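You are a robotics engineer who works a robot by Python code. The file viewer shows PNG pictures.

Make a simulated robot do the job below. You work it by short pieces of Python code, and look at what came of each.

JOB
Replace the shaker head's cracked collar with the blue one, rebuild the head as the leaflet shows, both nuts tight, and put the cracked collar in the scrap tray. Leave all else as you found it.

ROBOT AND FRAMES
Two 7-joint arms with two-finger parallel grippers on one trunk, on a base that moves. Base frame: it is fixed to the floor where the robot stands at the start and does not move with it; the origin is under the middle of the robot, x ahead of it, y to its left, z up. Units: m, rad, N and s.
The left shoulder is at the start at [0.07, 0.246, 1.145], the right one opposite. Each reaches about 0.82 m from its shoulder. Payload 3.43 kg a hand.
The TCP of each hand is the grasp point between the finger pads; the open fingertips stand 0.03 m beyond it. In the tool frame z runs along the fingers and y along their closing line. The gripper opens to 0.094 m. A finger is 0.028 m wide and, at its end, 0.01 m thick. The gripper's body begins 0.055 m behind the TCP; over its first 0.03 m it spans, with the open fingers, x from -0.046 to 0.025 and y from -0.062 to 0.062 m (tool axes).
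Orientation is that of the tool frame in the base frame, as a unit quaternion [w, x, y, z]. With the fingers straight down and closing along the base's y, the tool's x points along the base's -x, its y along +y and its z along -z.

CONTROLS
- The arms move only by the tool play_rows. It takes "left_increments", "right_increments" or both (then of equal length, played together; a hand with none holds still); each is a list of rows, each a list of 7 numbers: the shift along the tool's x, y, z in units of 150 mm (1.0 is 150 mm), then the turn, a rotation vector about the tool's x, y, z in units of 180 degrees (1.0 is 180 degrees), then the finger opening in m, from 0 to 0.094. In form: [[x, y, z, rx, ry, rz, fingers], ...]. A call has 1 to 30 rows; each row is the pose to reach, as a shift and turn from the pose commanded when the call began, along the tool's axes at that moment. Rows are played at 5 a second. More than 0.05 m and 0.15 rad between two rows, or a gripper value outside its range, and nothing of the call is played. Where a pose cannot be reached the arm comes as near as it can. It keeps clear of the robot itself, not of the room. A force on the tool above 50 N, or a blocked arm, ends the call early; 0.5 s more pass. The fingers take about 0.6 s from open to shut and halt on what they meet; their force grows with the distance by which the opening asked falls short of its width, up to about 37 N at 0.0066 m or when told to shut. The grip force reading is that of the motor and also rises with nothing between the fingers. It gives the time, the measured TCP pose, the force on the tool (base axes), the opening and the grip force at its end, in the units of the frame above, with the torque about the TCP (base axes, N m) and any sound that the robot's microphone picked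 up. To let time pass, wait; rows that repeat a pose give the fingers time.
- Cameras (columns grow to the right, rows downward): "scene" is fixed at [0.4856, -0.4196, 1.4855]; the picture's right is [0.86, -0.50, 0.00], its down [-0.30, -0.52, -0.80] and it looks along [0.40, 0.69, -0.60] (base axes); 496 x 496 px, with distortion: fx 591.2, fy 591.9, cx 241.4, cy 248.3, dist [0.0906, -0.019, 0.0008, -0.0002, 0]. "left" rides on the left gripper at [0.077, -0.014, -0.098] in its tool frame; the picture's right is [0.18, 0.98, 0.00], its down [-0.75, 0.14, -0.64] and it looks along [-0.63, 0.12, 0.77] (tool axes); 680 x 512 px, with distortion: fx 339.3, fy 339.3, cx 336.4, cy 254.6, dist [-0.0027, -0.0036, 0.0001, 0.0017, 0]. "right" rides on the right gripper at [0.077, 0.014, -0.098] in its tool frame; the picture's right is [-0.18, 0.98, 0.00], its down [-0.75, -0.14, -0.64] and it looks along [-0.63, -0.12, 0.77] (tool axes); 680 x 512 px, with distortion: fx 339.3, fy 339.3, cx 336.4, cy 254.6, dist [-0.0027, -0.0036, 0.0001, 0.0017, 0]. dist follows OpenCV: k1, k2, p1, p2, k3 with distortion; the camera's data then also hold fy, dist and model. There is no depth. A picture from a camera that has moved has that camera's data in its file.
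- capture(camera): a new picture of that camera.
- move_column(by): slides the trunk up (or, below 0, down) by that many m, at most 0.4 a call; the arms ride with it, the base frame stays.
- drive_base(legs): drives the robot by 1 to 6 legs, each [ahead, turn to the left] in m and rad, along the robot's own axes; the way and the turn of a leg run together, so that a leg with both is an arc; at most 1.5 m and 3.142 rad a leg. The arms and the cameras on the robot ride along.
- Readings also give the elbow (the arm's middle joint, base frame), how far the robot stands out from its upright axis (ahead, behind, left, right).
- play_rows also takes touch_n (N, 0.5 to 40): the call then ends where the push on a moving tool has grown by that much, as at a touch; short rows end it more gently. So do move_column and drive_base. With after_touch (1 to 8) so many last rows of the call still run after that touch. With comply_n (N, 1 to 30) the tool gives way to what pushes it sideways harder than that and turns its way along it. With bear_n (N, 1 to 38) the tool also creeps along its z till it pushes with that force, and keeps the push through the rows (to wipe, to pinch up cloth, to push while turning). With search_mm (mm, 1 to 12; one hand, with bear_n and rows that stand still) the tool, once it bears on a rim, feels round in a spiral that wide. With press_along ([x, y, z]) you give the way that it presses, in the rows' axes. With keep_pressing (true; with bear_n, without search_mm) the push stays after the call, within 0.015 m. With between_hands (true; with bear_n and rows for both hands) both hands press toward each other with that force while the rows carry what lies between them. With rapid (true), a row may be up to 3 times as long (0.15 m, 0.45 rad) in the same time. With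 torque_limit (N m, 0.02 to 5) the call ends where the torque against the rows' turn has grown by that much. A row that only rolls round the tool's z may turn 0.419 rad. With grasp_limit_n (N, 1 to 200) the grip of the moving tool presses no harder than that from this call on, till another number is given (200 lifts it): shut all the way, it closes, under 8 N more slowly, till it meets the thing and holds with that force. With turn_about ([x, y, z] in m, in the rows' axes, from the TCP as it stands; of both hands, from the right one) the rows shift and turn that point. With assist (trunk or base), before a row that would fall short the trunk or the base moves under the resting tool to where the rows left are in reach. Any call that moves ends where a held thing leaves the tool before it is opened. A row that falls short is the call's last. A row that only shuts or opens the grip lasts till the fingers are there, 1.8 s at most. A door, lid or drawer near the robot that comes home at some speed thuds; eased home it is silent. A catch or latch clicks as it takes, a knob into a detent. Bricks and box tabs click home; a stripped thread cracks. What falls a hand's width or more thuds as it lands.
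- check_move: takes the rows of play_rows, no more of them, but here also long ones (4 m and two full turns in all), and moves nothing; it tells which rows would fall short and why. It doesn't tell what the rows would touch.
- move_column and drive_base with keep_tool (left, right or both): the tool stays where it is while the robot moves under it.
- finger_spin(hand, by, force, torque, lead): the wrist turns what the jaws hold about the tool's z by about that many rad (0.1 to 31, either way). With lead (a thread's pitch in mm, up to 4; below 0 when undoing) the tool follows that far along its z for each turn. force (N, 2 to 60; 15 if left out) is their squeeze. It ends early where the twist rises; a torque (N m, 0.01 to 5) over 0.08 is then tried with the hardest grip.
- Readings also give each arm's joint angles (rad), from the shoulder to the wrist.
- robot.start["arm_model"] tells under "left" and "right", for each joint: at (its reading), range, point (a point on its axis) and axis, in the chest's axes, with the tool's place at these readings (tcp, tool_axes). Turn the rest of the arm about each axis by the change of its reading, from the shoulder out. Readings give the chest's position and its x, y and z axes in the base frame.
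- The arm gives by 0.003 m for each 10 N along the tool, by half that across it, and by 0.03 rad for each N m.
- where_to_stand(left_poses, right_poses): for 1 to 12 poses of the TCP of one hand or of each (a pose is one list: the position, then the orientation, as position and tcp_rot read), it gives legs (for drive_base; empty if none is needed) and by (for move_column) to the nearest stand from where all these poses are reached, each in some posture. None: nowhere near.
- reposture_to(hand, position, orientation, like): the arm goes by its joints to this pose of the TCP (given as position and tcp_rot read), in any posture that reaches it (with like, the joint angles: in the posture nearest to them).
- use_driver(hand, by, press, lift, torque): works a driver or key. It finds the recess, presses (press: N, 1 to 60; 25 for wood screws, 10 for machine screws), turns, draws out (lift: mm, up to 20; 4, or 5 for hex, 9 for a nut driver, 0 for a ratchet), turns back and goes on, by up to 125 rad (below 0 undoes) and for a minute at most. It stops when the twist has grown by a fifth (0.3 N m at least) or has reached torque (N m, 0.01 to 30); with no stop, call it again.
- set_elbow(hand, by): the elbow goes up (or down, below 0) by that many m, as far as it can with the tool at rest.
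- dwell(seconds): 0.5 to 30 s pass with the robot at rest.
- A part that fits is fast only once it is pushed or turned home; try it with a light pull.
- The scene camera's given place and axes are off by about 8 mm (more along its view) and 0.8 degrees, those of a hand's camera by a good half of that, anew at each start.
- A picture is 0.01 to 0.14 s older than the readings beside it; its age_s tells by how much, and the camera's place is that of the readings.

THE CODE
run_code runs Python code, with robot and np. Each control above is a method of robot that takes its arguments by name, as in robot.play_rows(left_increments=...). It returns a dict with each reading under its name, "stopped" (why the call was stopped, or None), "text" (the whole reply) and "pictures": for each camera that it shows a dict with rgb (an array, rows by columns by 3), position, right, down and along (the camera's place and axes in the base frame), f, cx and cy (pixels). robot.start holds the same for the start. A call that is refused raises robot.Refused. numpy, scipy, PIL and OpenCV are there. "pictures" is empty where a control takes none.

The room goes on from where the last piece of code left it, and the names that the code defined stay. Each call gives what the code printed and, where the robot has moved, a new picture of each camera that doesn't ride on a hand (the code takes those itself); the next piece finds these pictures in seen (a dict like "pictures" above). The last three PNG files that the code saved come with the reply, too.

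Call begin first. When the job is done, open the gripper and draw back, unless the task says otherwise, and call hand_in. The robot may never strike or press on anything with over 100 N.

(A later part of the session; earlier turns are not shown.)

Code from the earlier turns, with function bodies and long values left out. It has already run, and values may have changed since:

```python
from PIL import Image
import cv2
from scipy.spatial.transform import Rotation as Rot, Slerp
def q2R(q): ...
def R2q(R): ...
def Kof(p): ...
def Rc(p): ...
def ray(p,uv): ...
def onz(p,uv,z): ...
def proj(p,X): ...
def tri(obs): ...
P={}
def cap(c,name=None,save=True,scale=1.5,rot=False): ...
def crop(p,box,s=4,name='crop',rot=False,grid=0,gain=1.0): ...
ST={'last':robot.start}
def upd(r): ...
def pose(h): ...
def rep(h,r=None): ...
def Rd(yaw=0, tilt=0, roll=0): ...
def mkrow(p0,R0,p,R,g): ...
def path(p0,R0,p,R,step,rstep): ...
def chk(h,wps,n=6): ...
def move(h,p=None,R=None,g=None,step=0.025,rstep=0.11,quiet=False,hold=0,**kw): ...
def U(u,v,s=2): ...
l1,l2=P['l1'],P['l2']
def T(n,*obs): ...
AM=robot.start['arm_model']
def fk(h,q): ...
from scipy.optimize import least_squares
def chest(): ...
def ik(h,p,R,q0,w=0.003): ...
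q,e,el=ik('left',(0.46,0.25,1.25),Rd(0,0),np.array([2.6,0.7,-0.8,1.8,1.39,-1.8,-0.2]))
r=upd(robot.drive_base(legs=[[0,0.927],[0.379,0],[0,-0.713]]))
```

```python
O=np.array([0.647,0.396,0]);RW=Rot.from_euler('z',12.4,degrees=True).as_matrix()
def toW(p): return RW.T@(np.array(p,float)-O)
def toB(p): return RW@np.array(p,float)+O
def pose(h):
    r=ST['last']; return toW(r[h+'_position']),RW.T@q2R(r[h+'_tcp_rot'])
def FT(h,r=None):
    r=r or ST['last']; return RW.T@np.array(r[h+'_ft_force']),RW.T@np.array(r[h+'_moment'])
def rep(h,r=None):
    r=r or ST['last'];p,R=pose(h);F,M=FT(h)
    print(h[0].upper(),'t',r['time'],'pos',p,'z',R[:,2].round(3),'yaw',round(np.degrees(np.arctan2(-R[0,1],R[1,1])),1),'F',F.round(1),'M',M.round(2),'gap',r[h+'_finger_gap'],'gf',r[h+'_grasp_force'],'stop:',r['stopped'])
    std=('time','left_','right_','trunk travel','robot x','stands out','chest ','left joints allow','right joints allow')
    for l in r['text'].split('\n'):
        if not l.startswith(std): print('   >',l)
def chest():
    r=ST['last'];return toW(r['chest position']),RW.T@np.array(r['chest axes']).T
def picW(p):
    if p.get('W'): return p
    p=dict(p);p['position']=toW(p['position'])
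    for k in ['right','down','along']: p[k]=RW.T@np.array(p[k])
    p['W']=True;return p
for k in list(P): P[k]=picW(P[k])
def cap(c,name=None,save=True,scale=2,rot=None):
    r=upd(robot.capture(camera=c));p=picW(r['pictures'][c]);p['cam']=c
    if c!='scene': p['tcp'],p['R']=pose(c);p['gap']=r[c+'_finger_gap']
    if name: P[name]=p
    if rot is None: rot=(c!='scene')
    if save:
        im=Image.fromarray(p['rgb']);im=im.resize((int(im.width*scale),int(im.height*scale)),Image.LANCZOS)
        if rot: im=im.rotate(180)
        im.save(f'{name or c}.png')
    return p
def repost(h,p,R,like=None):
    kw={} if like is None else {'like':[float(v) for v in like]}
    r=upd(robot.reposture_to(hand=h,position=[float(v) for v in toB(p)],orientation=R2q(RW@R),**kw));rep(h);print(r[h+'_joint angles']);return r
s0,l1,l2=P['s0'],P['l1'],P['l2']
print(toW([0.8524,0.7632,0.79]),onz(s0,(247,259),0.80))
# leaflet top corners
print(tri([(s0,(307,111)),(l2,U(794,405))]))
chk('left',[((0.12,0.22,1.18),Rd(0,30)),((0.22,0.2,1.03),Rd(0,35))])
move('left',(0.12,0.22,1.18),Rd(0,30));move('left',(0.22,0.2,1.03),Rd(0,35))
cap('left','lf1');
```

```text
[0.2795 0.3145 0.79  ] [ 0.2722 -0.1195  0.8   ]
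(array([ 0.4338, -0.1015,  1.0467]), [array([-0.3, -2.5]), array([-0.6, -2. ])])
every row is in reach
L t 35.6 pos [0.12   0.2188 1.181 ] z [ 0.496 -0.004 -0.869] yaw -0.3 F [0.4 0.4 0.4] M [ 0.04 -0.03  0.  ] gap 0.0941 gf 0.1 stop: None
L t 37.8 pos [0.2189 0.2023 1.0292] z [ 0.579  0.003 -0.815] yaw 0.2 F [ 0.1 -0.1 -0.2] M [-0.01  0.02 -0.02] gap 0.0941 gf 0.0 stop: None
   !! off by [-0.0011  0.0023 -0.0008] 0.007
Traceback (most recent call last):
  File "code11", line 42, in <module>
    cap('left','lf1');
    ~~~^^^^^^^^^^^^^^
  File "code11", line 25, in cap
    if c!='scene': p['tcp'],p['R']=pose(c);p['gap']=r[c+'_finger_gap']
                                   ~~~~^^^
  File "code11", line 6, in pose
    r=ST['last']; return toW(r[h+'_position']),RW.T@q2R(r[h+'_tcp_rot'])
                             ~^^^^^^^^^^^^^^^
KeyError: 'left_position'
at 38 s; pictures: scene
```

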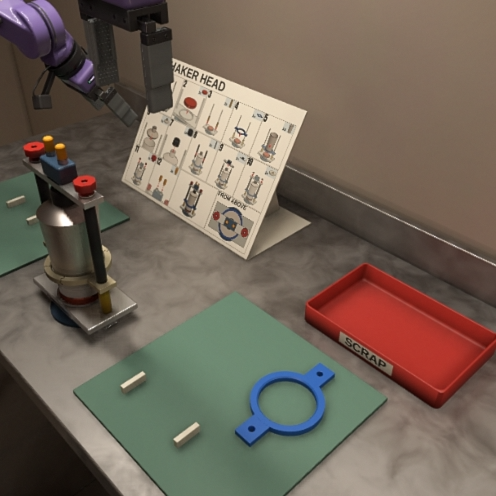

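```python
print(ST['last']['text'])
upd(robot.dwell(seconds=0.5))
def cap(c,name=None,save=True,scale=2,rot=None):
    r=robot.capture(camera=c);p=picW(r['pictures'][c]);p['cam']=c
    if c!='scene': p['tcp'],p['R']=pose(c);p['gap']=ST['last'][c+'_finger_gap']
    if name: P[name]=p
    if rot is None: rot=(c!='scene')
    if save:
        im=Image.fromarray(p['rgb']);im=im.resize((int(im.width*scale),int(im.height*scale)),Image.LANCZOS)
        if rot: im=im.rotate(180)
        im.save(f'{name or c}.png')
    return p
cap('left','lf1');
```

```text
taken
at 38 s; pictures: scene, lf1.png
```

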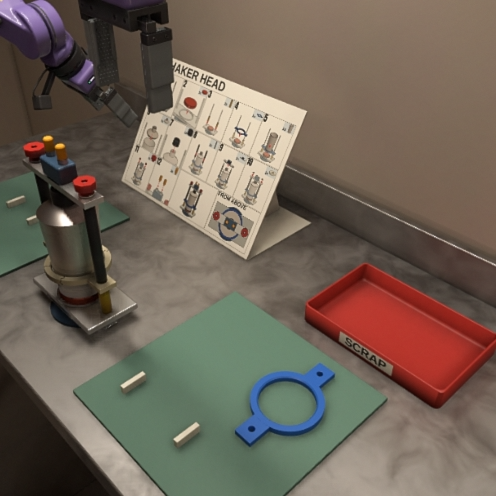

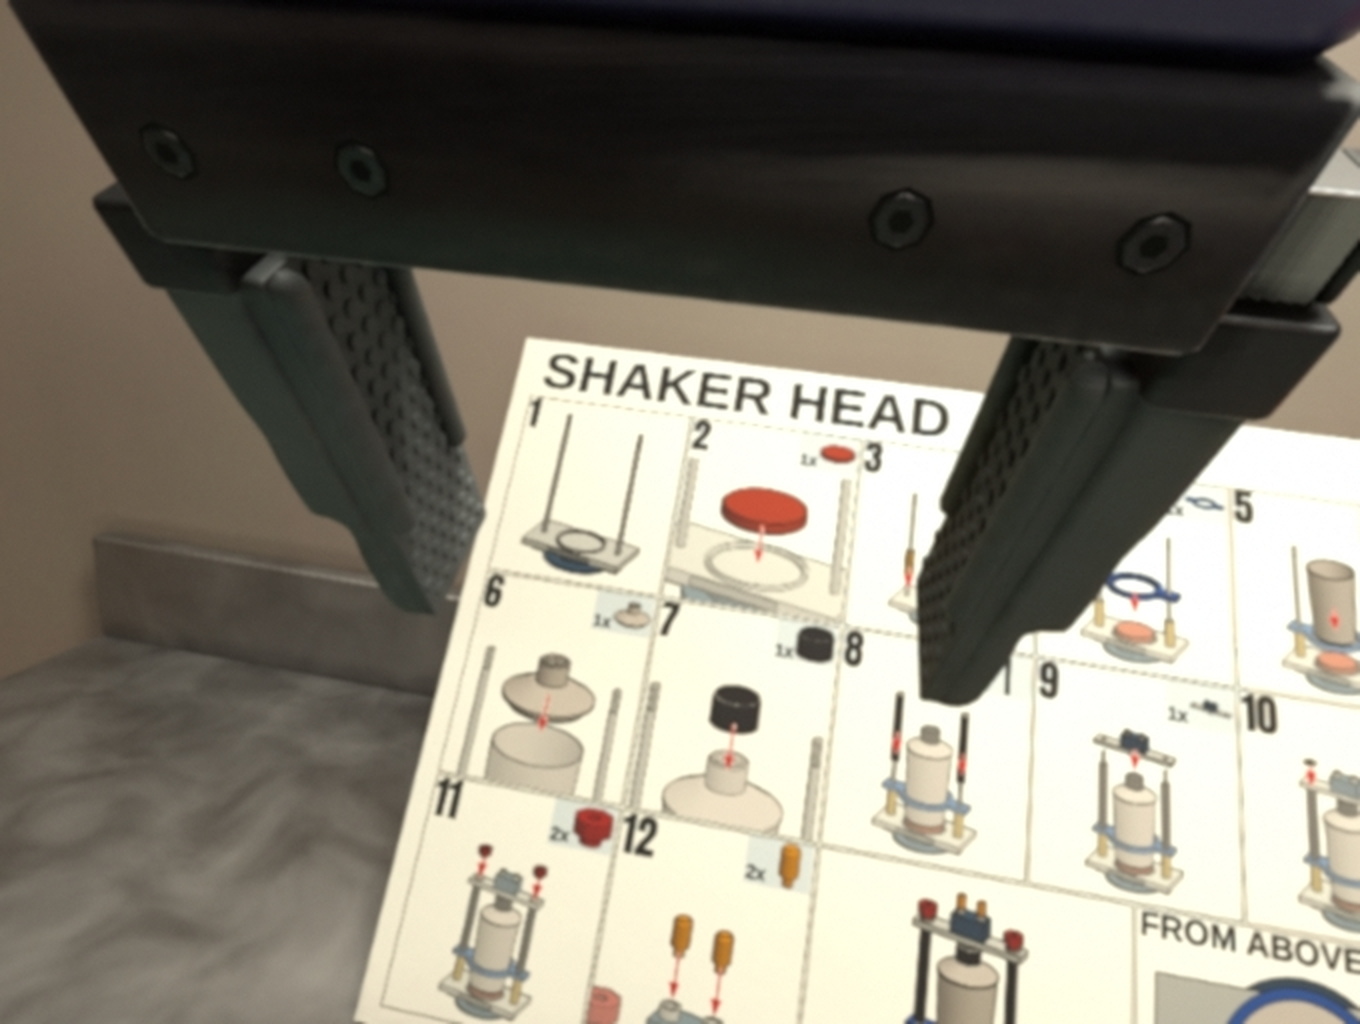

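```python
move('left',(0.285,0.22,0.95),Rd(0,35))
cap('left','lf2');
move('left',(0.29,0.09,0.99),Rd(-8,38))
cap('left','lf3');
```

```text
L t 39.9 pos [0.2839 0.2185 0.9473] z [ 0.575  0.001 -0.818] yaw 0.1 F [-0.4  0.8  0.1] M [-0.01  0.   -0.03] gap 0.0941 gf 0.1 stop: None
   !! off by [-0.0011 -0.0015 -0.0027] 0.003
L t 41.7 pos [0.2911 0.0901 0.992 ] z [ 0.608 -0.082 -0.79 ] yaw -7.9 F [-0.  -1.4 -0.3] M [ 0.02  0.01 -0.01] gap 0.0941 gf 0.1 stop: None
   !! off by [0.0011 0.0001 0.002 ] 0.004
at 42 s; pictures: scene, lf2.png, lf3.png
```

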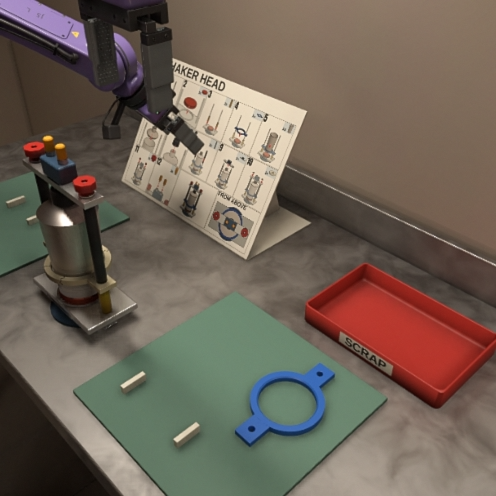

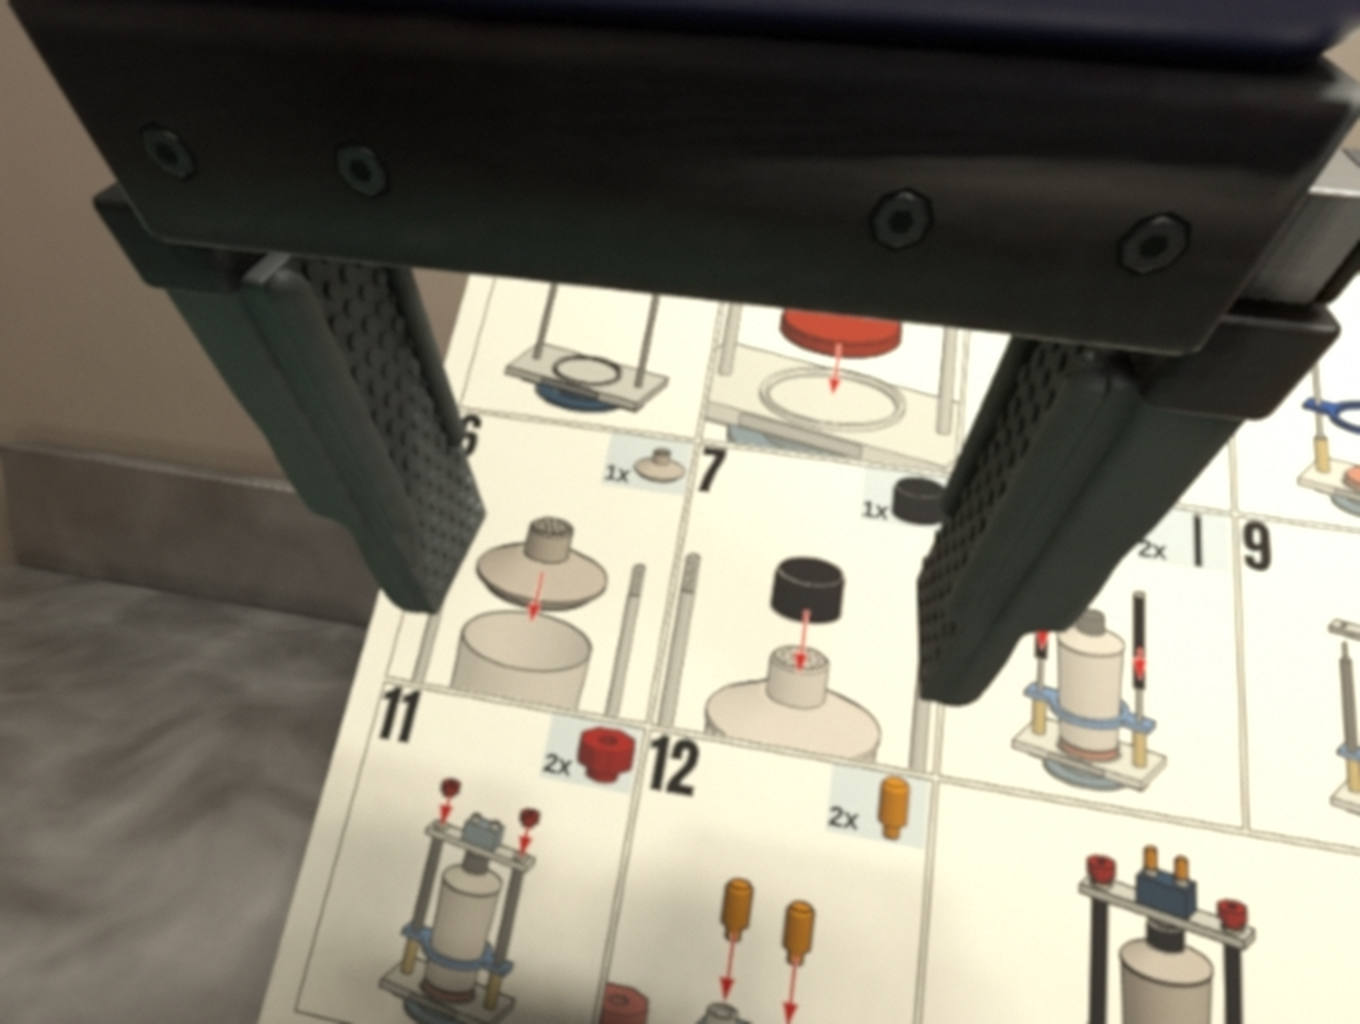

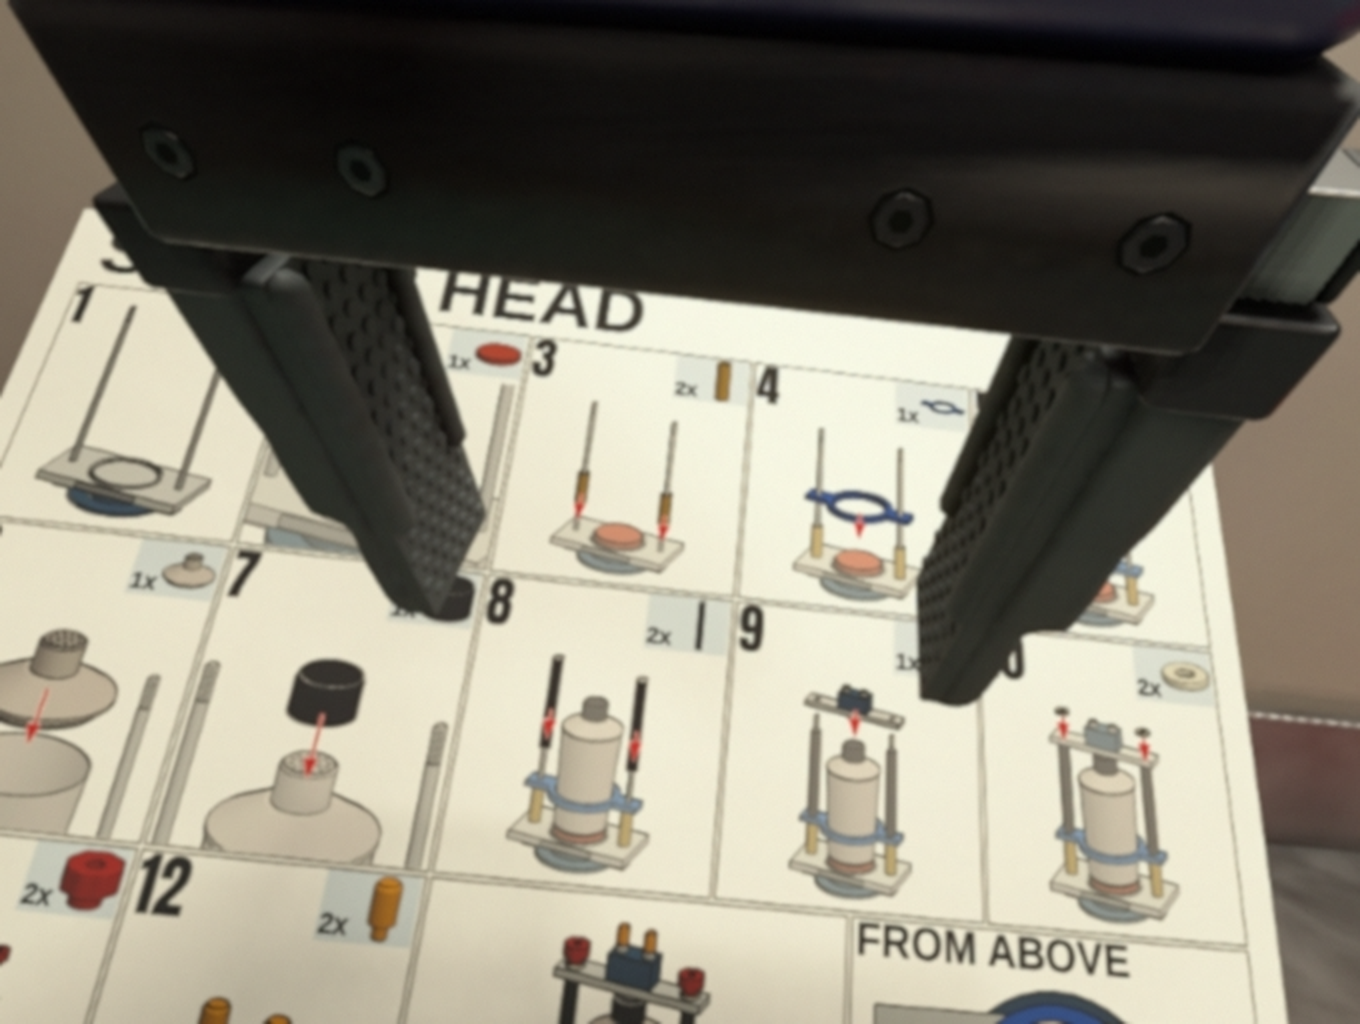

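```python
move('left',(0.25,0.09,0.93),Rd(-15,28))
cap('left','lf4');
move('left',(0.26,0.09,1.05),Rd(-25,35))
cap('left','lf5');
```

```text
L t 42.8 pos [0.2505 0.0902 0.9289] z [ 0.452 -0.122 -0.884] yaw -15.3 F [-1.  -0.4  0.2] M [-0.01  0.    0.02] gap 0.0941 gf 0.1 stop: None
L t 44.5 pos [0.262  0.0906 1.0516] z [ 0.519 -0.245 -0.819] yaw -24.8 F [-0.2 -0.5 -0.6] M [ 0.    0.   -0.01] gap 0.0941 gf 0.1 stop: None
   !! off by [0.002  0.0006 0.0016] 0.007
at 44 s; pictures: scene, lf4.png, lf5.png
```

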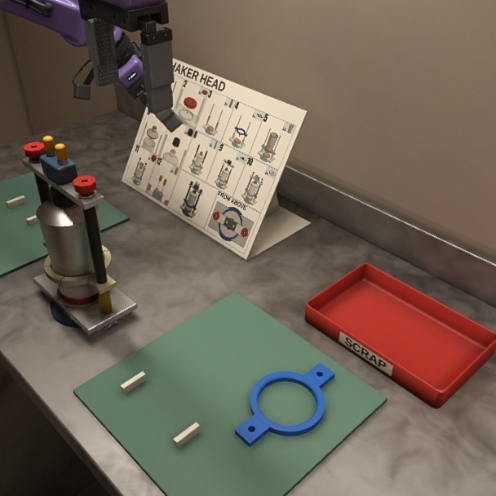

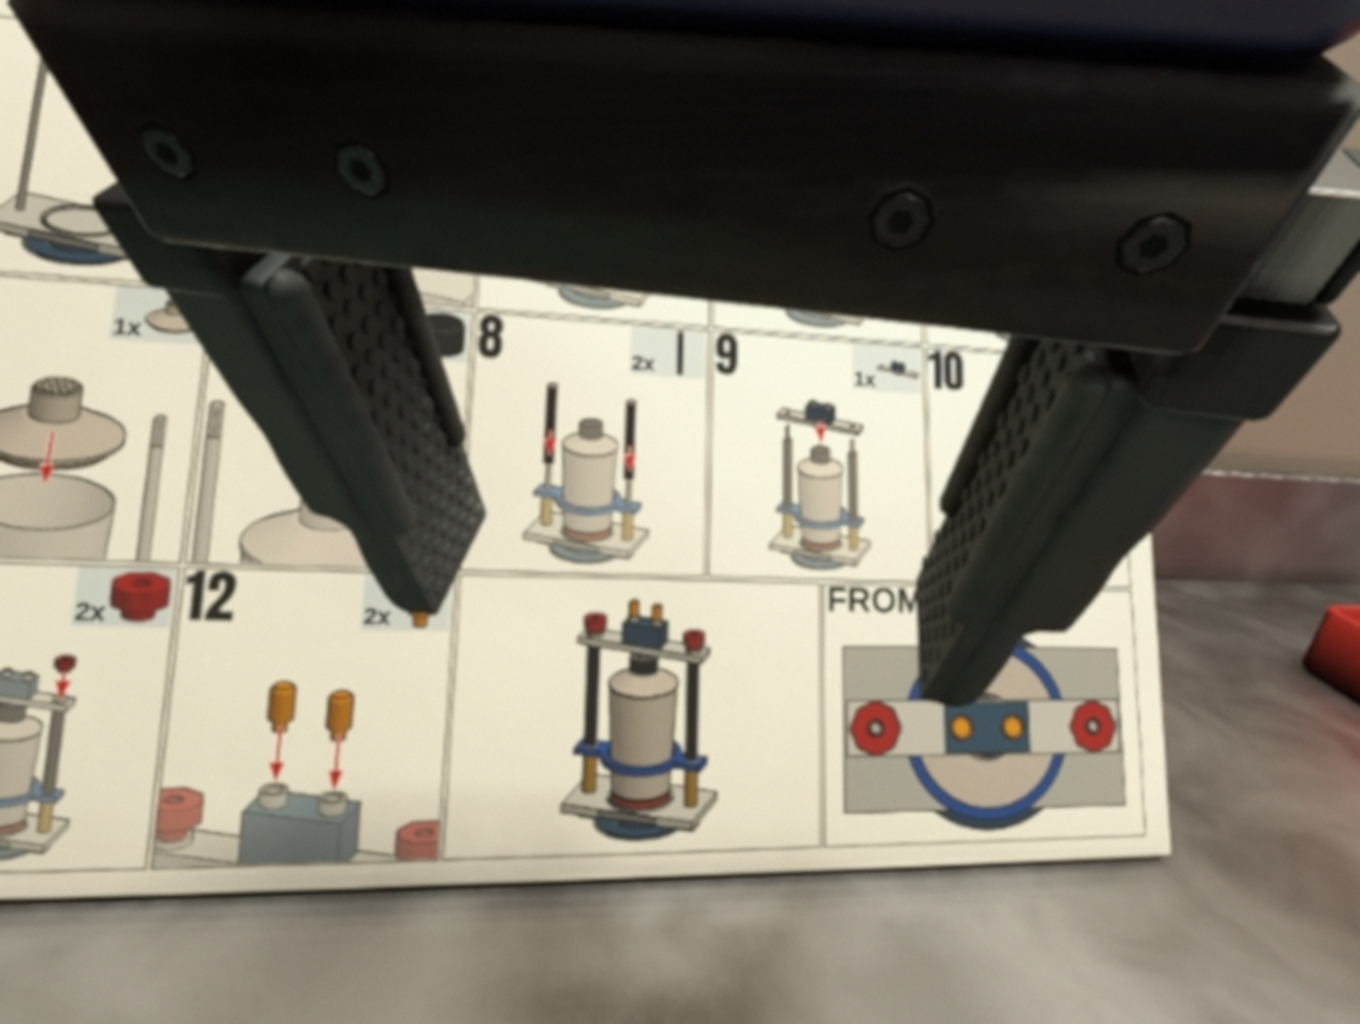

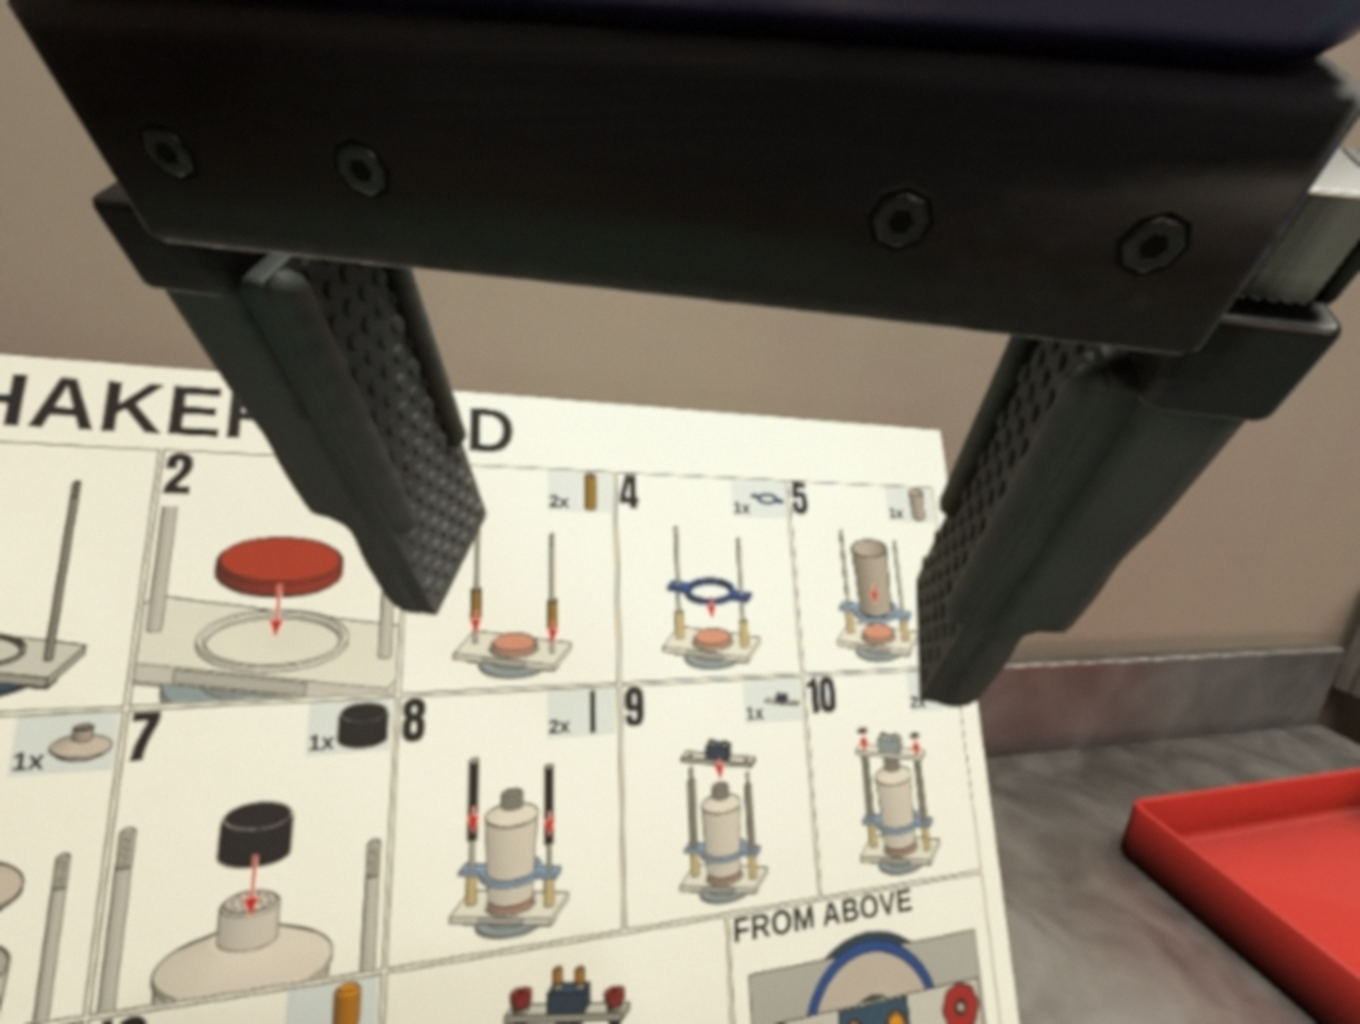

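```python
CL=['lf1','lf2','lf3','lf4','lf5']
poses=[((0.20,0.18,1.12),Rd(0,10)),((0.20,0.24,1.08),Rd(-45,10)),((0.21,0.27,1.08),Rd(-80,10,20)),((0.18,0.2,1.1),Rd(0,25,25)),((0.18,0.16,1.1),Rd(0,25,-25)),((0.21,0.14,1.12),Rd(45,10)),((0.21,0.12,1.13),Rd(80,10,-20)),((0.15,0.2,1.15),Rd(0,45))]
chk('left',poses)
for i,(p,R) in enumerate(poses):
    move('left',p,R,quiet=True);upd(robot.dwell(seconds=0.5));cap('left',f'cl{i}',save=False);CL.append(f'cl{i}')
def sheet(names,fn='sheet',cols=3,rot=True):
    ims=[P[n]['rgb'][::-1,::-1] if rot else P[n]['rgb'] for n in names]
    while len(ims)%cols: ims.append(ims[0]*0)
    Image.fromarray(np.vstack([np.hstack(ims[i:i+cols]) for i in range(0,len(ims),cols)])).save(fn+'.png')
sheet(CL[5:]);print(ST['last']['left_joint angles'])
```

```text
every row is in reach
   !! off by [-0.0006 -0.002   0.001 ] 0.006
   !! off by [-0.0022  0.0001  0.0008] 0.005
   !! off by [ 0.0004 -0.0021 -0.0014] 0.005
[2.436, 0.777, 0.73, 2.044, -1.674, -1.002, 1.642]
at 68 s; pictures: scene
```

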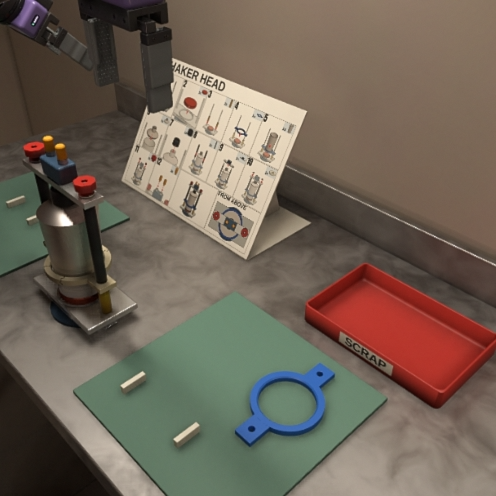

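View /workdir/runs/start0/sheet.png

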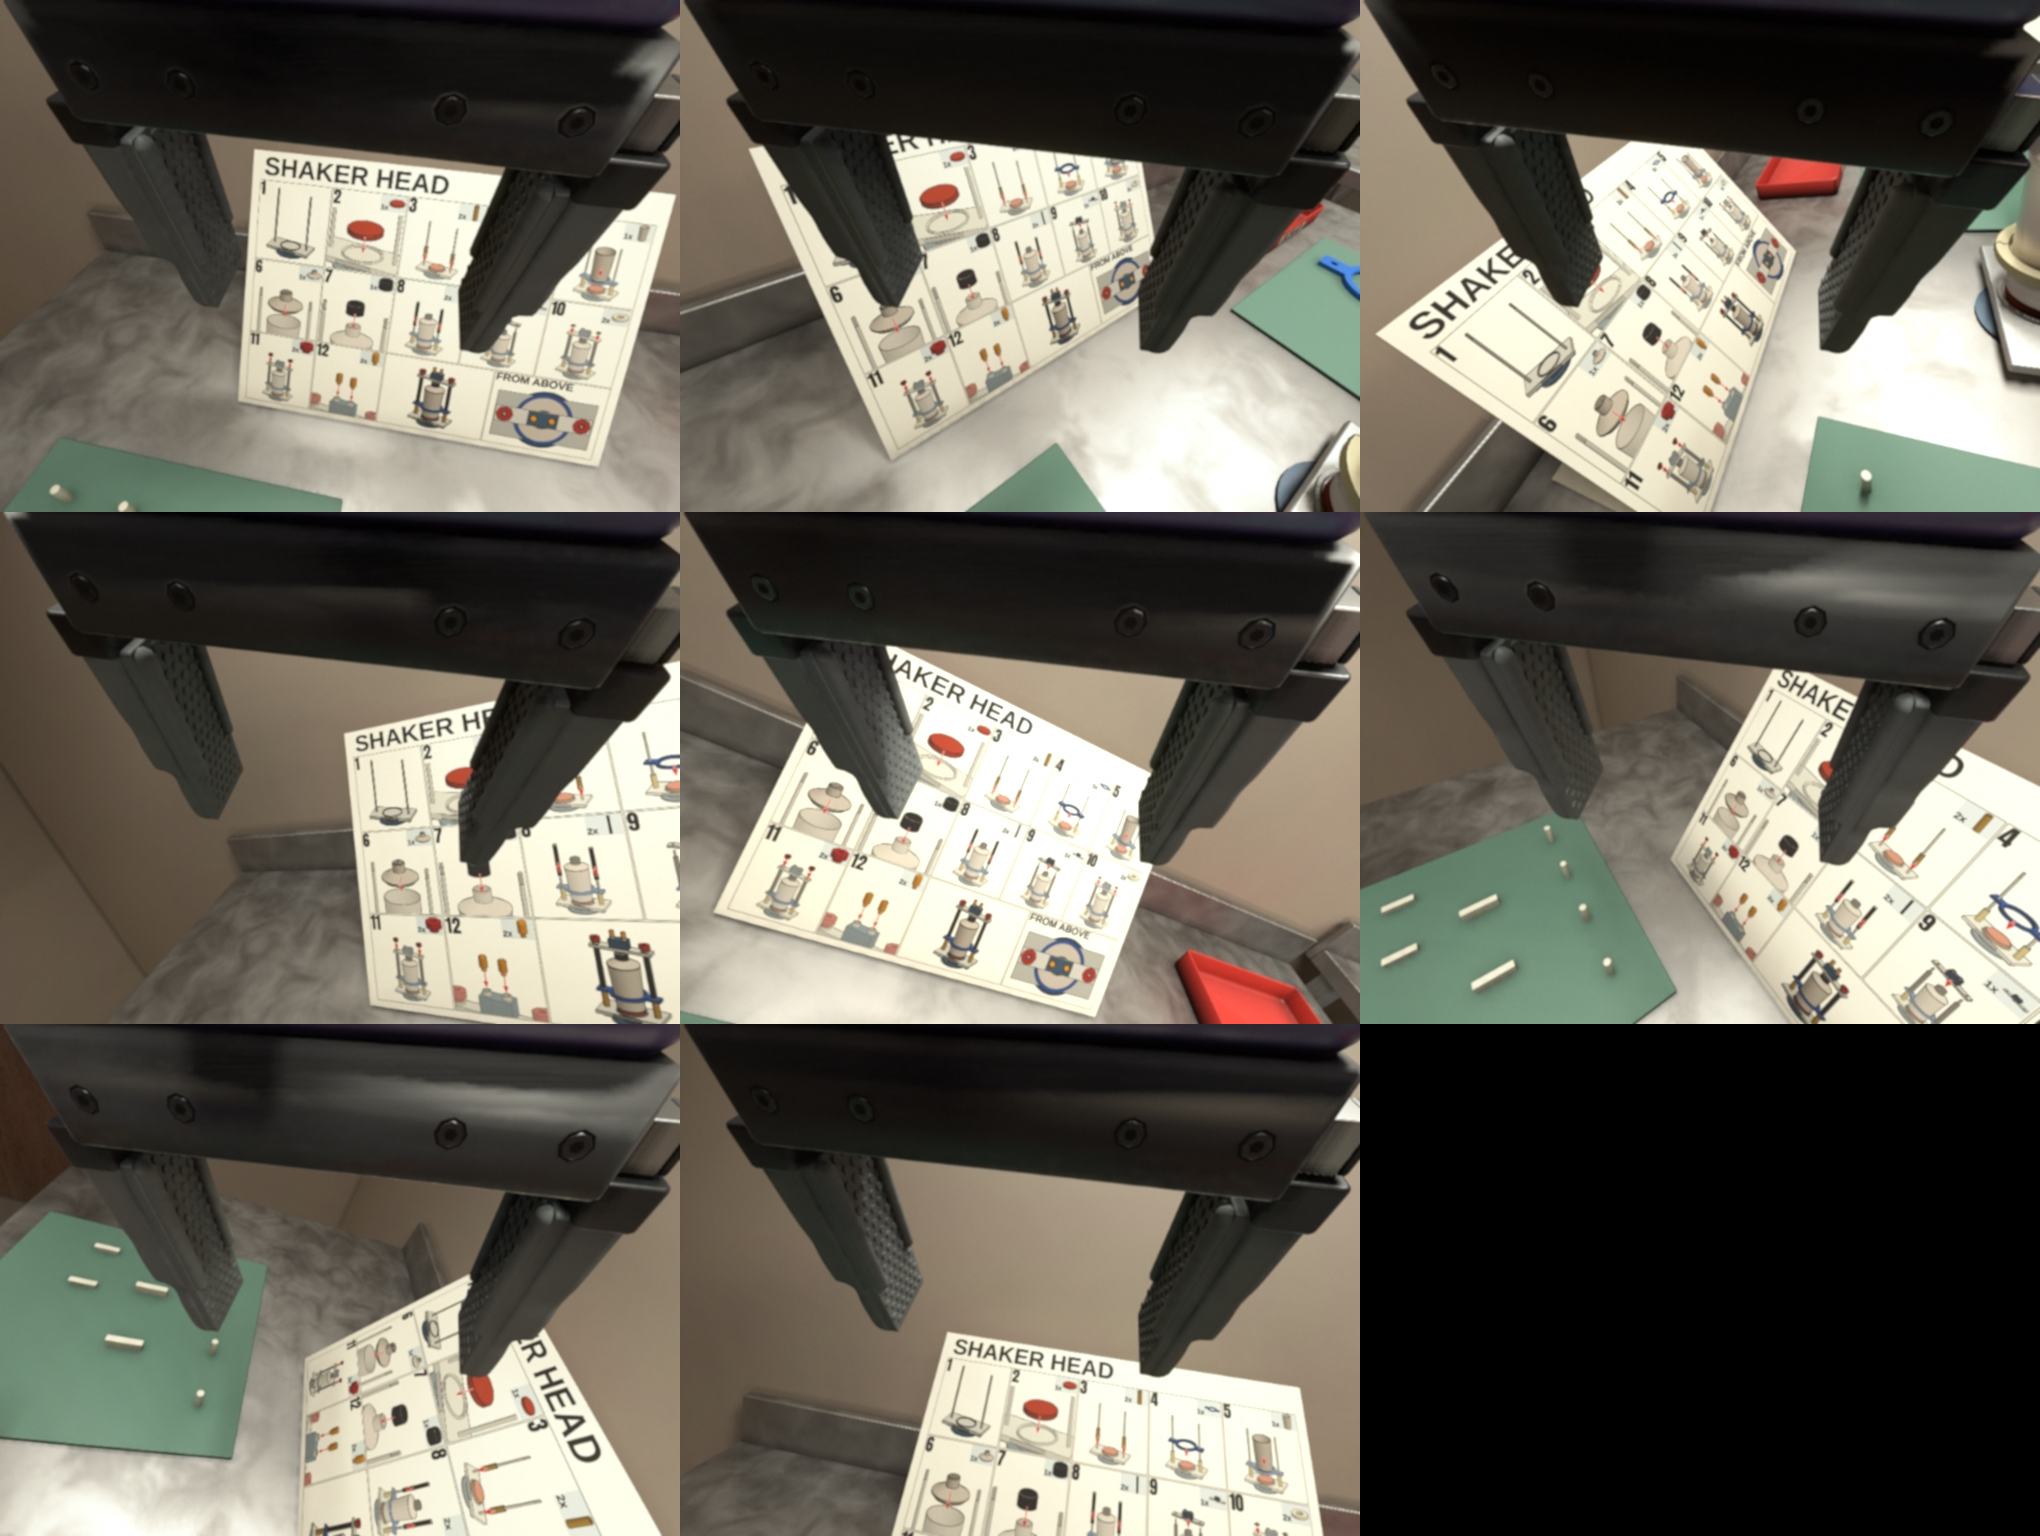

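```python
move('left',(0.03,0.36,1.2),Rd(0,0))
print(ST['last']['left_joint angles'],ST['last']['right_joint angles'])
for q0 in ([2.7,0.78,0.72,1.8,-0.27,-1.86,1.25],[2.7,0.78,0.72,1.8,-0.27,-1.86,-1.25],[2.7,0.78,0.72,1.8,0.27,1.86,1.25],[2.7,0.78,0.72,1.8,1.75,1.86,-2.9],[2.7,0.78,0.72,1.8,-1.75,-1.86,0]):
    print(ik('right',(0.03,-0.25,1.2),Rd(0,0),np.array(q0)))
```

```text
L t 70.2 pos [0.0301 0.3575 1.2004] z [ 0.005 -0.009 -1.   ] yaw -0.1 F [ 0.4  0.  -0.4] M [-0.01  0.01  0.02] gap 0.0941 gf 0.1 stop: None
   !! off by [ 0.0001 -0.0025  0.0004] 0.01
[2.754, 1.08, 0.586, 1.824, -0.463, -1.936, 1.117] [2.679, 0.707, 0.805, 1.826, 1.752, 1.819, -2.944]
(array([ 2.6569,  0.8379,  0.7023,  1.8876, -0.404 , -1.747 ,  1.2421]), np.float64(1.3434094697787234e-05), array([-0.2401, -0.4479,  1.4124]))
(array([ 2.9571,  0.2525,  0.1417,  1.8871,  0.0668, -1.3208,  0.6037]), np.float64(0.00015266633732397518), array([-0.2766, -0.3139,  1.5103]))
(array([1.5906, 1.0032, 1.9846, 1.8871, 0.6561, 2.6038, 2.992 ]), np.float64(0.00023453212480381466), array([-0.1789, -0.475 ,  1.2544]))
(array([ 2.6673,  0.8304,  0.6886,  1.8881,  1.6738,  1.7375, -2.9771]), np.float64(7.492049622762203e-06), array([-0.2411, -0.4466,  1.4146]))
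(array([ 2.7438,  0.7565,  0.5791,  1.8877, -0.3583, -1.6537,  1.1453]), np.float64(6.648676047370483e-05), array([-0.2483, -0.4325,  1.4337]))
at 70 s; pictures: scene
```

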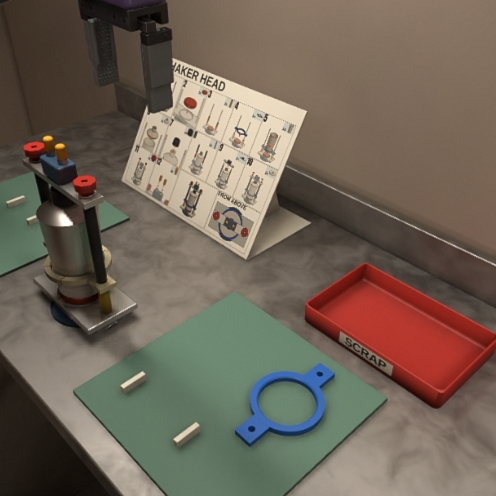

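```python
move('right',(0.0,-0.36,1.25),Rd(0,0))
q,e,el=ik('right',(0.0,-0.36,1.25),Rd(0,0),np.array([2.7,0.9,0.7,1.85,-0.4,-1.8,1.2]));print(q,e)
repost('right',(0.0,-0.36,1.25),Rd(0,0),q)
posesR=[((0.15,-0.16,1.2),Rd(30,20)),((0.20,-0.05,1.14),Rd(0,10)),((0.21,-0.1,1.08),Rd(45,10)),((0.21,-0.13,1.08),Rd(80,10,-20)),((0.2,-0.08,1.1),Rd(0,25,25)),((0.2,-0.02,1.14),Rd(0,25,-20)),((0.2,0.0,1.15),Rd(-40,10,15)),((0.2,0.0,1.15),Rd(-70,10,25)),((0.24,-0.1,1.05),Rd(25,40)),((0.25,-0.06,1.0),Rd(25,25))]
chk('right',posesR)
```

```text
R t 71.3 pos [ 0.0167 -0.2366  1.2497] z [ 0.006 -0.003 -1.   ] yaw -0.5 F [ 0.2 -1.   0.4] M [-0.   -0.02  0.  ] gap 0.094 gf 0.0 stop: None
   > right hand out of reach, approached as far as the arm can: row 2 (row 2: joint 7 at its end (1 is at the shoulder); short by 0.008 m and 0.0 rad)
   !! off by [ 0.0167  0.1234 -0.0003] 0.01
[ 2.9371  1.0817  0.5357  1.845  -0.3041 -2.1054  1.2147] 2.766067927842776e-05
R t 76.5 pos [-0.0003 -0.3602  1.2493] z [ 0.  0. -1.] yaw 0.0 F [-0.6  0.1  0.5] M [-0.01  0.01  0.01] gap 0.094 gf 0.1 stop: None
[2.838, 1.154, 0.677, 1.85, -0.304, -2.208, 1.311]
every row is in reach
at 77 s; pictures: scene
```

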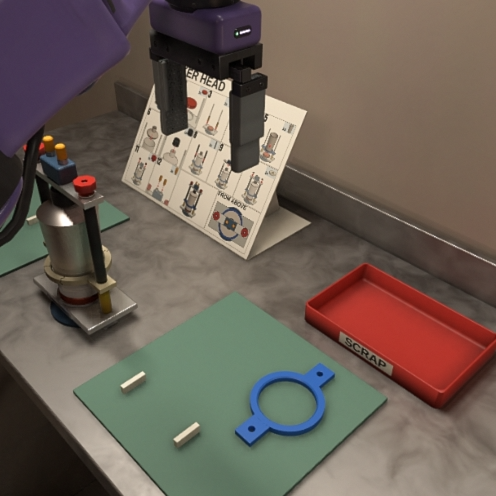

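```python
CR=[]
for i,(p,R) in enumerate(posesR):
    move('right',p,R,quiet=True);upd(robot.dwell(seconds=0.5));cap('right',f'cr{i}',save=False);CR.append(f'cr{i}')
move('right',(0.08,-0.3,1.15),Rd(0,0));print(ST['last']['right_joint angles'])
def sheet(names,fn='sheet',cols=3,rot=True,w=1500):
    ims=[P[n]['rgb'][::-1,::-1] if rot else P[n]['rgb'] for n in names]
    while len(ims)%cols: ims.append(ims[0]*0)
    im=Image.fromarray(np.vstack([np.hstack(ims[i:i+cols]) for i in range(0,len(ims),cols)]))
    if im.width>w: im=im.resize((w,int(im.height*w/im.width)),Image.LANCZOS)
    im.save(fn+'.png')
sheet(CR,cols=4)
```

```text
!! off by [-0.001   0.0006  0.0033] 0.003
   !! off by [-0.0016 -0.0003 -0.0014] 0.006
   !! off by [ 0.0011 -0.0014 -0.0022] 0.005
   !! off by [0.0004 0.0024 0.0019] 0.003
   !! off by [ 0.0004 -0.0008 -0.0032] 0.006
   !! off by [-0.0001 -0.0014  0.002 ] 0.004
   !! off by [ 0.0004  0.0006 -0.0025] 0.007
R t 107.6 pos [ 0.0762 -0.2984  1.1521] z [ 0.  0. -1.] yaw -0.3 F [ 0.1 -1.  -0.7] M [ 0.    0.01 -0.03] gap 0.094 gf 0.1 stop: None
   !! off by [-0.0038  0.0016  0.0021] 0.006
[2.534, 0.846, 0.621, 1.751, -0.524, -1.634, 1.047]
at 108 s; pictures: scene, sheet.png
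```

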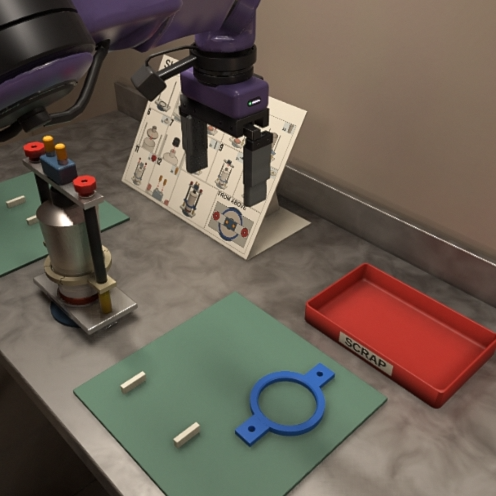

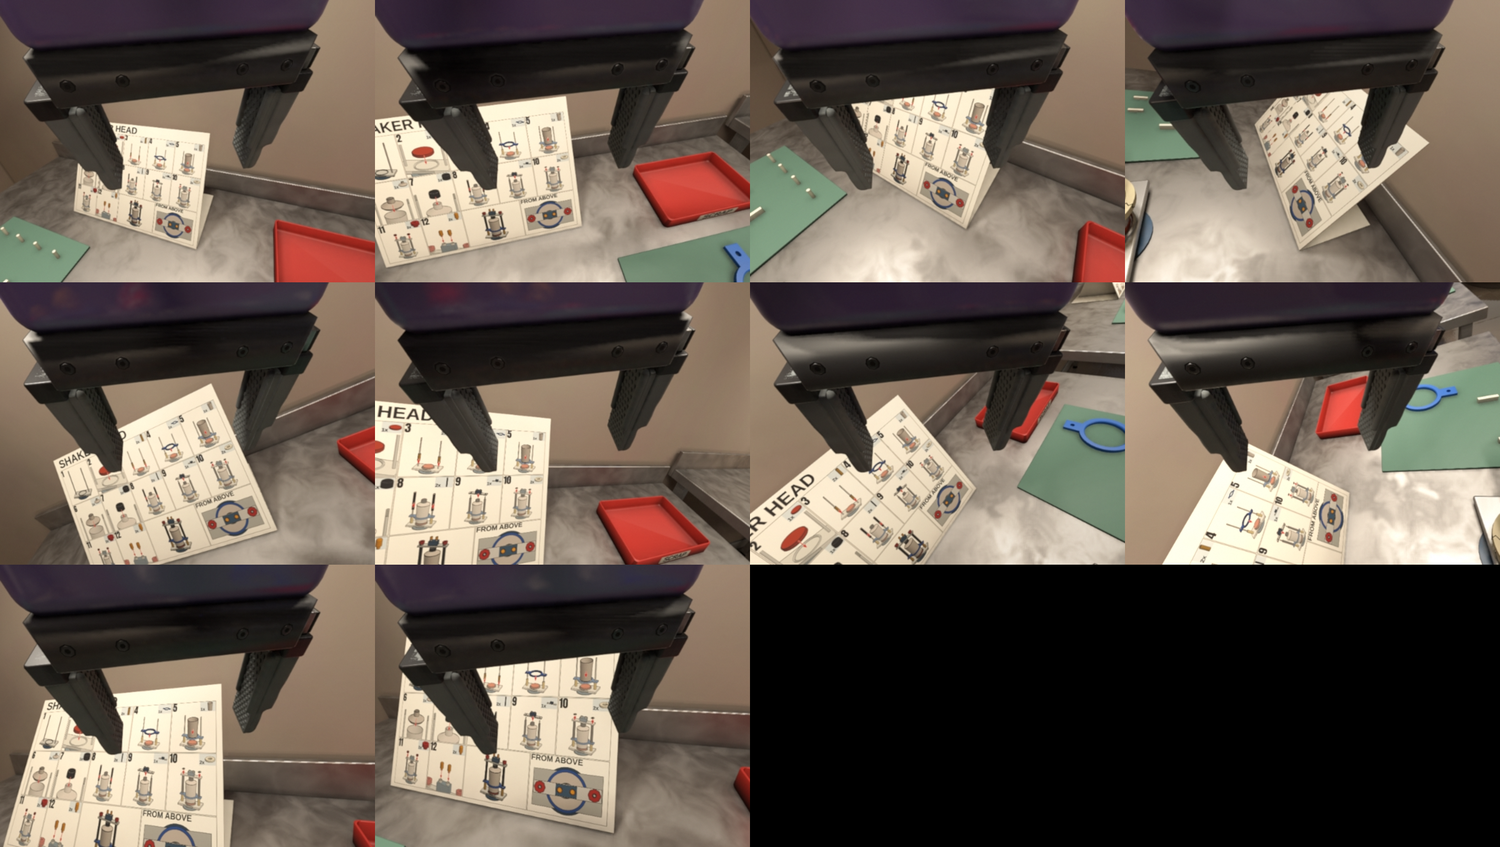

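```python
MOUNT={'left':np.zeros(6),'right':np.zeros(6),'scene':np.zeros(6)}
def corr(p,m=None):
    # corrected camera pose (position, R)
    m=MOUNT[p.get('cam','scene')] if m is None else m
    M=np.array([p['right'],p['down'],p['along']]).T;u,s,vt=np.linalg.svd(M);R=u@vt
    return np.array(p['position'])+R@m[:3],R@Rot.from_rotvec(m[3:]).as_matrix()
def pr(p,X,o,R):
    Xc=(np.atleast_2d(X)-o)@R;x=Xc[:,0]/Xc[:,2];y=Xc[:,1]/Xc[:,2];r2=x*x+y*y;k1,k2,p1,p2,k3=p['dist']
    d=1+k1*r2+k2*r2*r2
    return np.c_[p['f']*(x*d+2*p1*x*y+p2*(r2+2*x*x))+p['cx'],p['fy']*(y*d+p1*(r2+2*y*y)+2*p2*x*y)+p['cy']]
def proj(p,X): return pr(p,np.array(X,float),*corr(p))
def ray(p,uv):
    n=cv2.undistortPoints(np.array([[uv]],float),Kof(p),np.array(p['dist'],float))[0,0]
    o,R=corr(p);d=R@np.array([n[0],n[1],1.]); return o,d/np.linalg.norm(d)
for n in ['l0','l1','l2']: P[n]['cam']='left'
P['r0']['cam']='right';P['s0']['cam']='scene'
mL=np.ones((512,680),np.uint8);mR=mL.copy()
cv2.fillPoly(mL,[np.array([(0,340),(15,318),(70,290),(135,195),(165,190),(190,155),(228,160),(228,235),(190,335),(465,370),(430,255),(455,200),(490,200),(525,250),(570,360),(640,395),(680,500),(680,512),(0,512)])],0)
cv2.fillPoly(mR,[np.array([(80,512),(105,380),(140,335),(180,245),(220,200),(248,203),(265,260),(250,340),(490,315),(452,225),(452,165),(490,162),(530,200),(590,288),(642,310),(680,490),(680,512)])],0)
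MASK={'left':mL,'right':mR,'scene':np.ones((496,496),np.uint8)}
pl0=np.array([0.28,0.325,0.795]);pu=np.array([0,-1.,0]);pv=np.array([0.157,0,0.25]);pv/=np.linalg.norm(pv)
GW,GH=450,310
def rect(p):
    gx,gy=np.meshgrid(np.arange(GW),np.arange(GH));X=pl0+gx.reshape(-1,1)*0.001*pu+gy.reshape(-1,1)*0.001*pv
    uv=proj(p,X).astype(np.float32).reshape(GH,GW,2)
    g=cv2.cvtColor(p['rgb'],cv2.COLOR_RGB2GRAY).astype(np.float32)
    return cv2.GaussianBlur(cv2.remap(g,uv[...,0],uv[...,1],cv2.INTER_CUBIC),(0,0),1.0),cv2.remap(MASK[p['cam']],uv[...,0],uv[...,1],cv2.INTER_NEAREST,borderValue=0)
ALL=CL+CR+['s0']
def match(S):
    RC={n:rect(P[n]) for n in ALL};tr=[];used=[];H=13
    for ref in ['cl0','cr9','cl4','cl7']:
        g,m=RC[ref];mm=cv2.erode(m,np.ones((2*H+3,2*H+3),np.uint8));mm[:30]=0;mm[-30:]=0;mm[:,:35]=0;mm[:,-35:]=0
        for x,y in cv2.goodFeaturesToTrack(g,200,0.03,14,mask=mm,blockSize=11)[:,0].astype(int):
            if any(abs(x-a)<12 and abs(y-b)<12 for a,b in used): continue
            used.append((x,y));t=g[y-H:y+H+1,x-H:x+H+1];ob=[]
            for n in ALL:
                G,Mk=RC[n];x0,y0=max(0,x-H-S),max(0,y-H-S)
                c=cv2.matchTemplate(G[y0:y+H+S+1,x0:x+H+S+1],t,cv2.TM_CCOEFF_NORMED);j,i=np.unravel_index(c.argmax(),c.shape)
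                if c[j,i]<0.88 or i in(0,c.shape[1]-1) or j in (0,c.shape[0]-1) or Mk[y0+j:y0+j+2*H+1,x0+i:x0+i+2*H+1].min()==0: continue
                dx=.5*(c[j,i-1]-c[j,i+1])/(c[j,i-1]-2*c[j,i]+c[j,i+1]);dy=.5*(c[j-1,i]-c[j+1,i])/(c[j-1,i]-2*c[j,i]+c[j+1,i])
                X=pl0+(x0+i+H+dx)*.001*pu+(y0+j+H+dy)*.001*pv;ob.append((n,proj(P[n],X)[0]))
            if len(ob)>=5: tr.append((pl0+x*.001*pu+y*.001*pv,ob))
    return tr
def BA(tr):
    by={n:([],[]) for n in ALL}
    for k,(X,ob) in enumerate(tr):
        for n,uv in ob: by[n][0].append(k);by[n][1].append(uv)
    def f(x,det=False):
        Xs=x[18:].reshape(-1,3);ms=dict(left=x[:6],right=x[6:12],scene=x[12:18]);out=[]
        for n in ALL:
            if not by[n][0]: continue
            e=pr(P[n],Xs[by[n][0]],*corr(P[n],ms[P[n]['cam']]))-np.array(by[n][1]);out.append(e.ravel())
            if det: print(n,len(e),np.median(e,0).round(2),np.sqrt(np.median((e**2).sum(1))).round(2),end=' | ')
        return np.concatenate(out+[x[:18]*30])
    x0=np.r_[MOUNT['left'],MOUNT['right'],MOUNT['scene'],np.array([t[0] for t in tr]).ravel()]
    s=least_squares(f,x0,loss='soft_l1',f_scale=0.5,max_nfev=30);f(s.x,True);print()
    MOUNT['left'],MOUNT['right'],MOUNT['scene']=s.x[:6],s.x[6:12],s.x[12:18];return s.x[18:].reshape(-1,3)
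for S in (14,5):
    tr=match(S);Xs=BA(tr);print(len(tr),MOUNT)
    c=Xs.mean(0);nrm=np.linalg.svd(Xs-c)[2][2];print('plane',c,nrm,np.std((Xs-c)@nrm))
    pl0=pl0-((pl0-c)@nrm)*nrm;pu=pu-(pu@nrm)*nrm;pu/=np.linalg.norm(pu);pv=pv-(pv@nrm)*nrm-(pv@pu)*pu;pv/=np.linalg.norm(pv)
```

```text
lf1 79 [-0.34 -0.43] 0.62 | lf2 38 [0.04 0.83] 0.85 | lf3 59 [-0.2   0.02] 0.53 | lf4 45 [0.45 0.31] 0.7 | lf5 68 [ 0.39 -1.36] 1.54 | cl0 117 [1.64 0.12] 1.66 | cl1 83 [0.04 0.34] 0.37 | cl2 103 [-0.5   0.27] 0.67 | cl3 64 [ 0.47 -0.25] 0.54 | cl4 113 [-0.78 -0.24] 0.88 | cl5 70 [-0.36 -0.11] 0.46 | cl6 63 [0.11 0.72] 0.78 | cl7 71 [-0.09 -0.16] 0.21 | cr0 95 [ 0.17 -0.36] 0.42 | cr1 110 [0.01 0.6 ] 0.66 | cr2 68 [-0.63 -0.52] 0.83 | cr3 95 [-0.2  -0.01] 0.27 | cr4 119 [0.15 0.58] 0.65 | cr5 65 [-1.19 -0.9 ] 1.54 | cr6 83 [0.83 0.59] 1.05 | cr7 54 [-0.29 -0.28] 0.47 | cr8 87 [ 1.29 -0.88] 1.6 | cr9 79 [-0.23  0.02] 0.35 | s0 30 [-0.05  0.  ] 0.12 | 
144 {'left': array([ 0.0014, -0.0044,  0.0077, -0.0018, -0.0045, -0.0084]), 'right': array([-0.0066, -0.0017, -0.0053,  0.0042,  0.0036, -0.0018]), 'scene': array([ 0.0025, -0.0037,  0.0015,  0.0039,  0.0056,  0.0037])}
plane [0.3634 0.1084 0.9056] [ 0.8645  0.0113 -0.5026] 0.0004421321289955969
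lf1 82 [-0.36 -0.41] 0.58 | lf2 39 [-0.02  0.93] 0.96 | lf3 58 [-0.22  0.1 ] 0.49 | lf4 39 [0.49 0.3 ] 0.65 | lf5 70 [ 0.41 -1.39] 1.5 | cl0 104 [1.69 0.15] 1.7 | cl1 82 [0.05 0.33] 0.36 | cl2 108 [-0.49  0.32] 0.67 | cl3 56 [ 0.56 -0.3 ] 0.67 | cl4 104 [-0.79 -0.26] 0.83 | cl5 59 [-0.34 -0.07] 0.42 | cl6 52 [0.09 0.8 ] 0.84 | cl7 70 [-0.09 -0.13] 0.2 | cr0 81 [ 0.17 -0.33] 0.39 | cr1 103 [0.01 0.55] 0.61 | cr2 64 [-0.6  -0.54] 0.85 | cr3 85 [-0.19 -0.03] 0.24 | cr4 113 [0.14 0.61] 0.69 | cr5 62 [-1.22 -0.86] 1.55 | cr6 78 [0.84 0.59] 1.07 | cr7 49 [-0.32 -0.27] 0.44 | cr8 89 [ 1.27 -0.84] 1.56 | cr9 69 [-0.27  0.07] 0.36 | s0 129 [-0.    0.01] 0.11 | 
129 {'left': array([ 0.0014, -0.0045,  0.0077, -0.0021, -0.0046, -0.0083]), 'right': array([-0.0065, -0.0017, -0.0055,  0.0043,  0.0034, -0.0018]), 'scene': array([ 0.0004, -0.0022,  0.0016,  0.0052,  0.0079,  0.0009])}
plane [0.369  0.1035 0.915 ] [ 0.865   0.0114 -0.5016] 0.000319385410700668
at 108 s; pictures: none, as the robot has not moved
```

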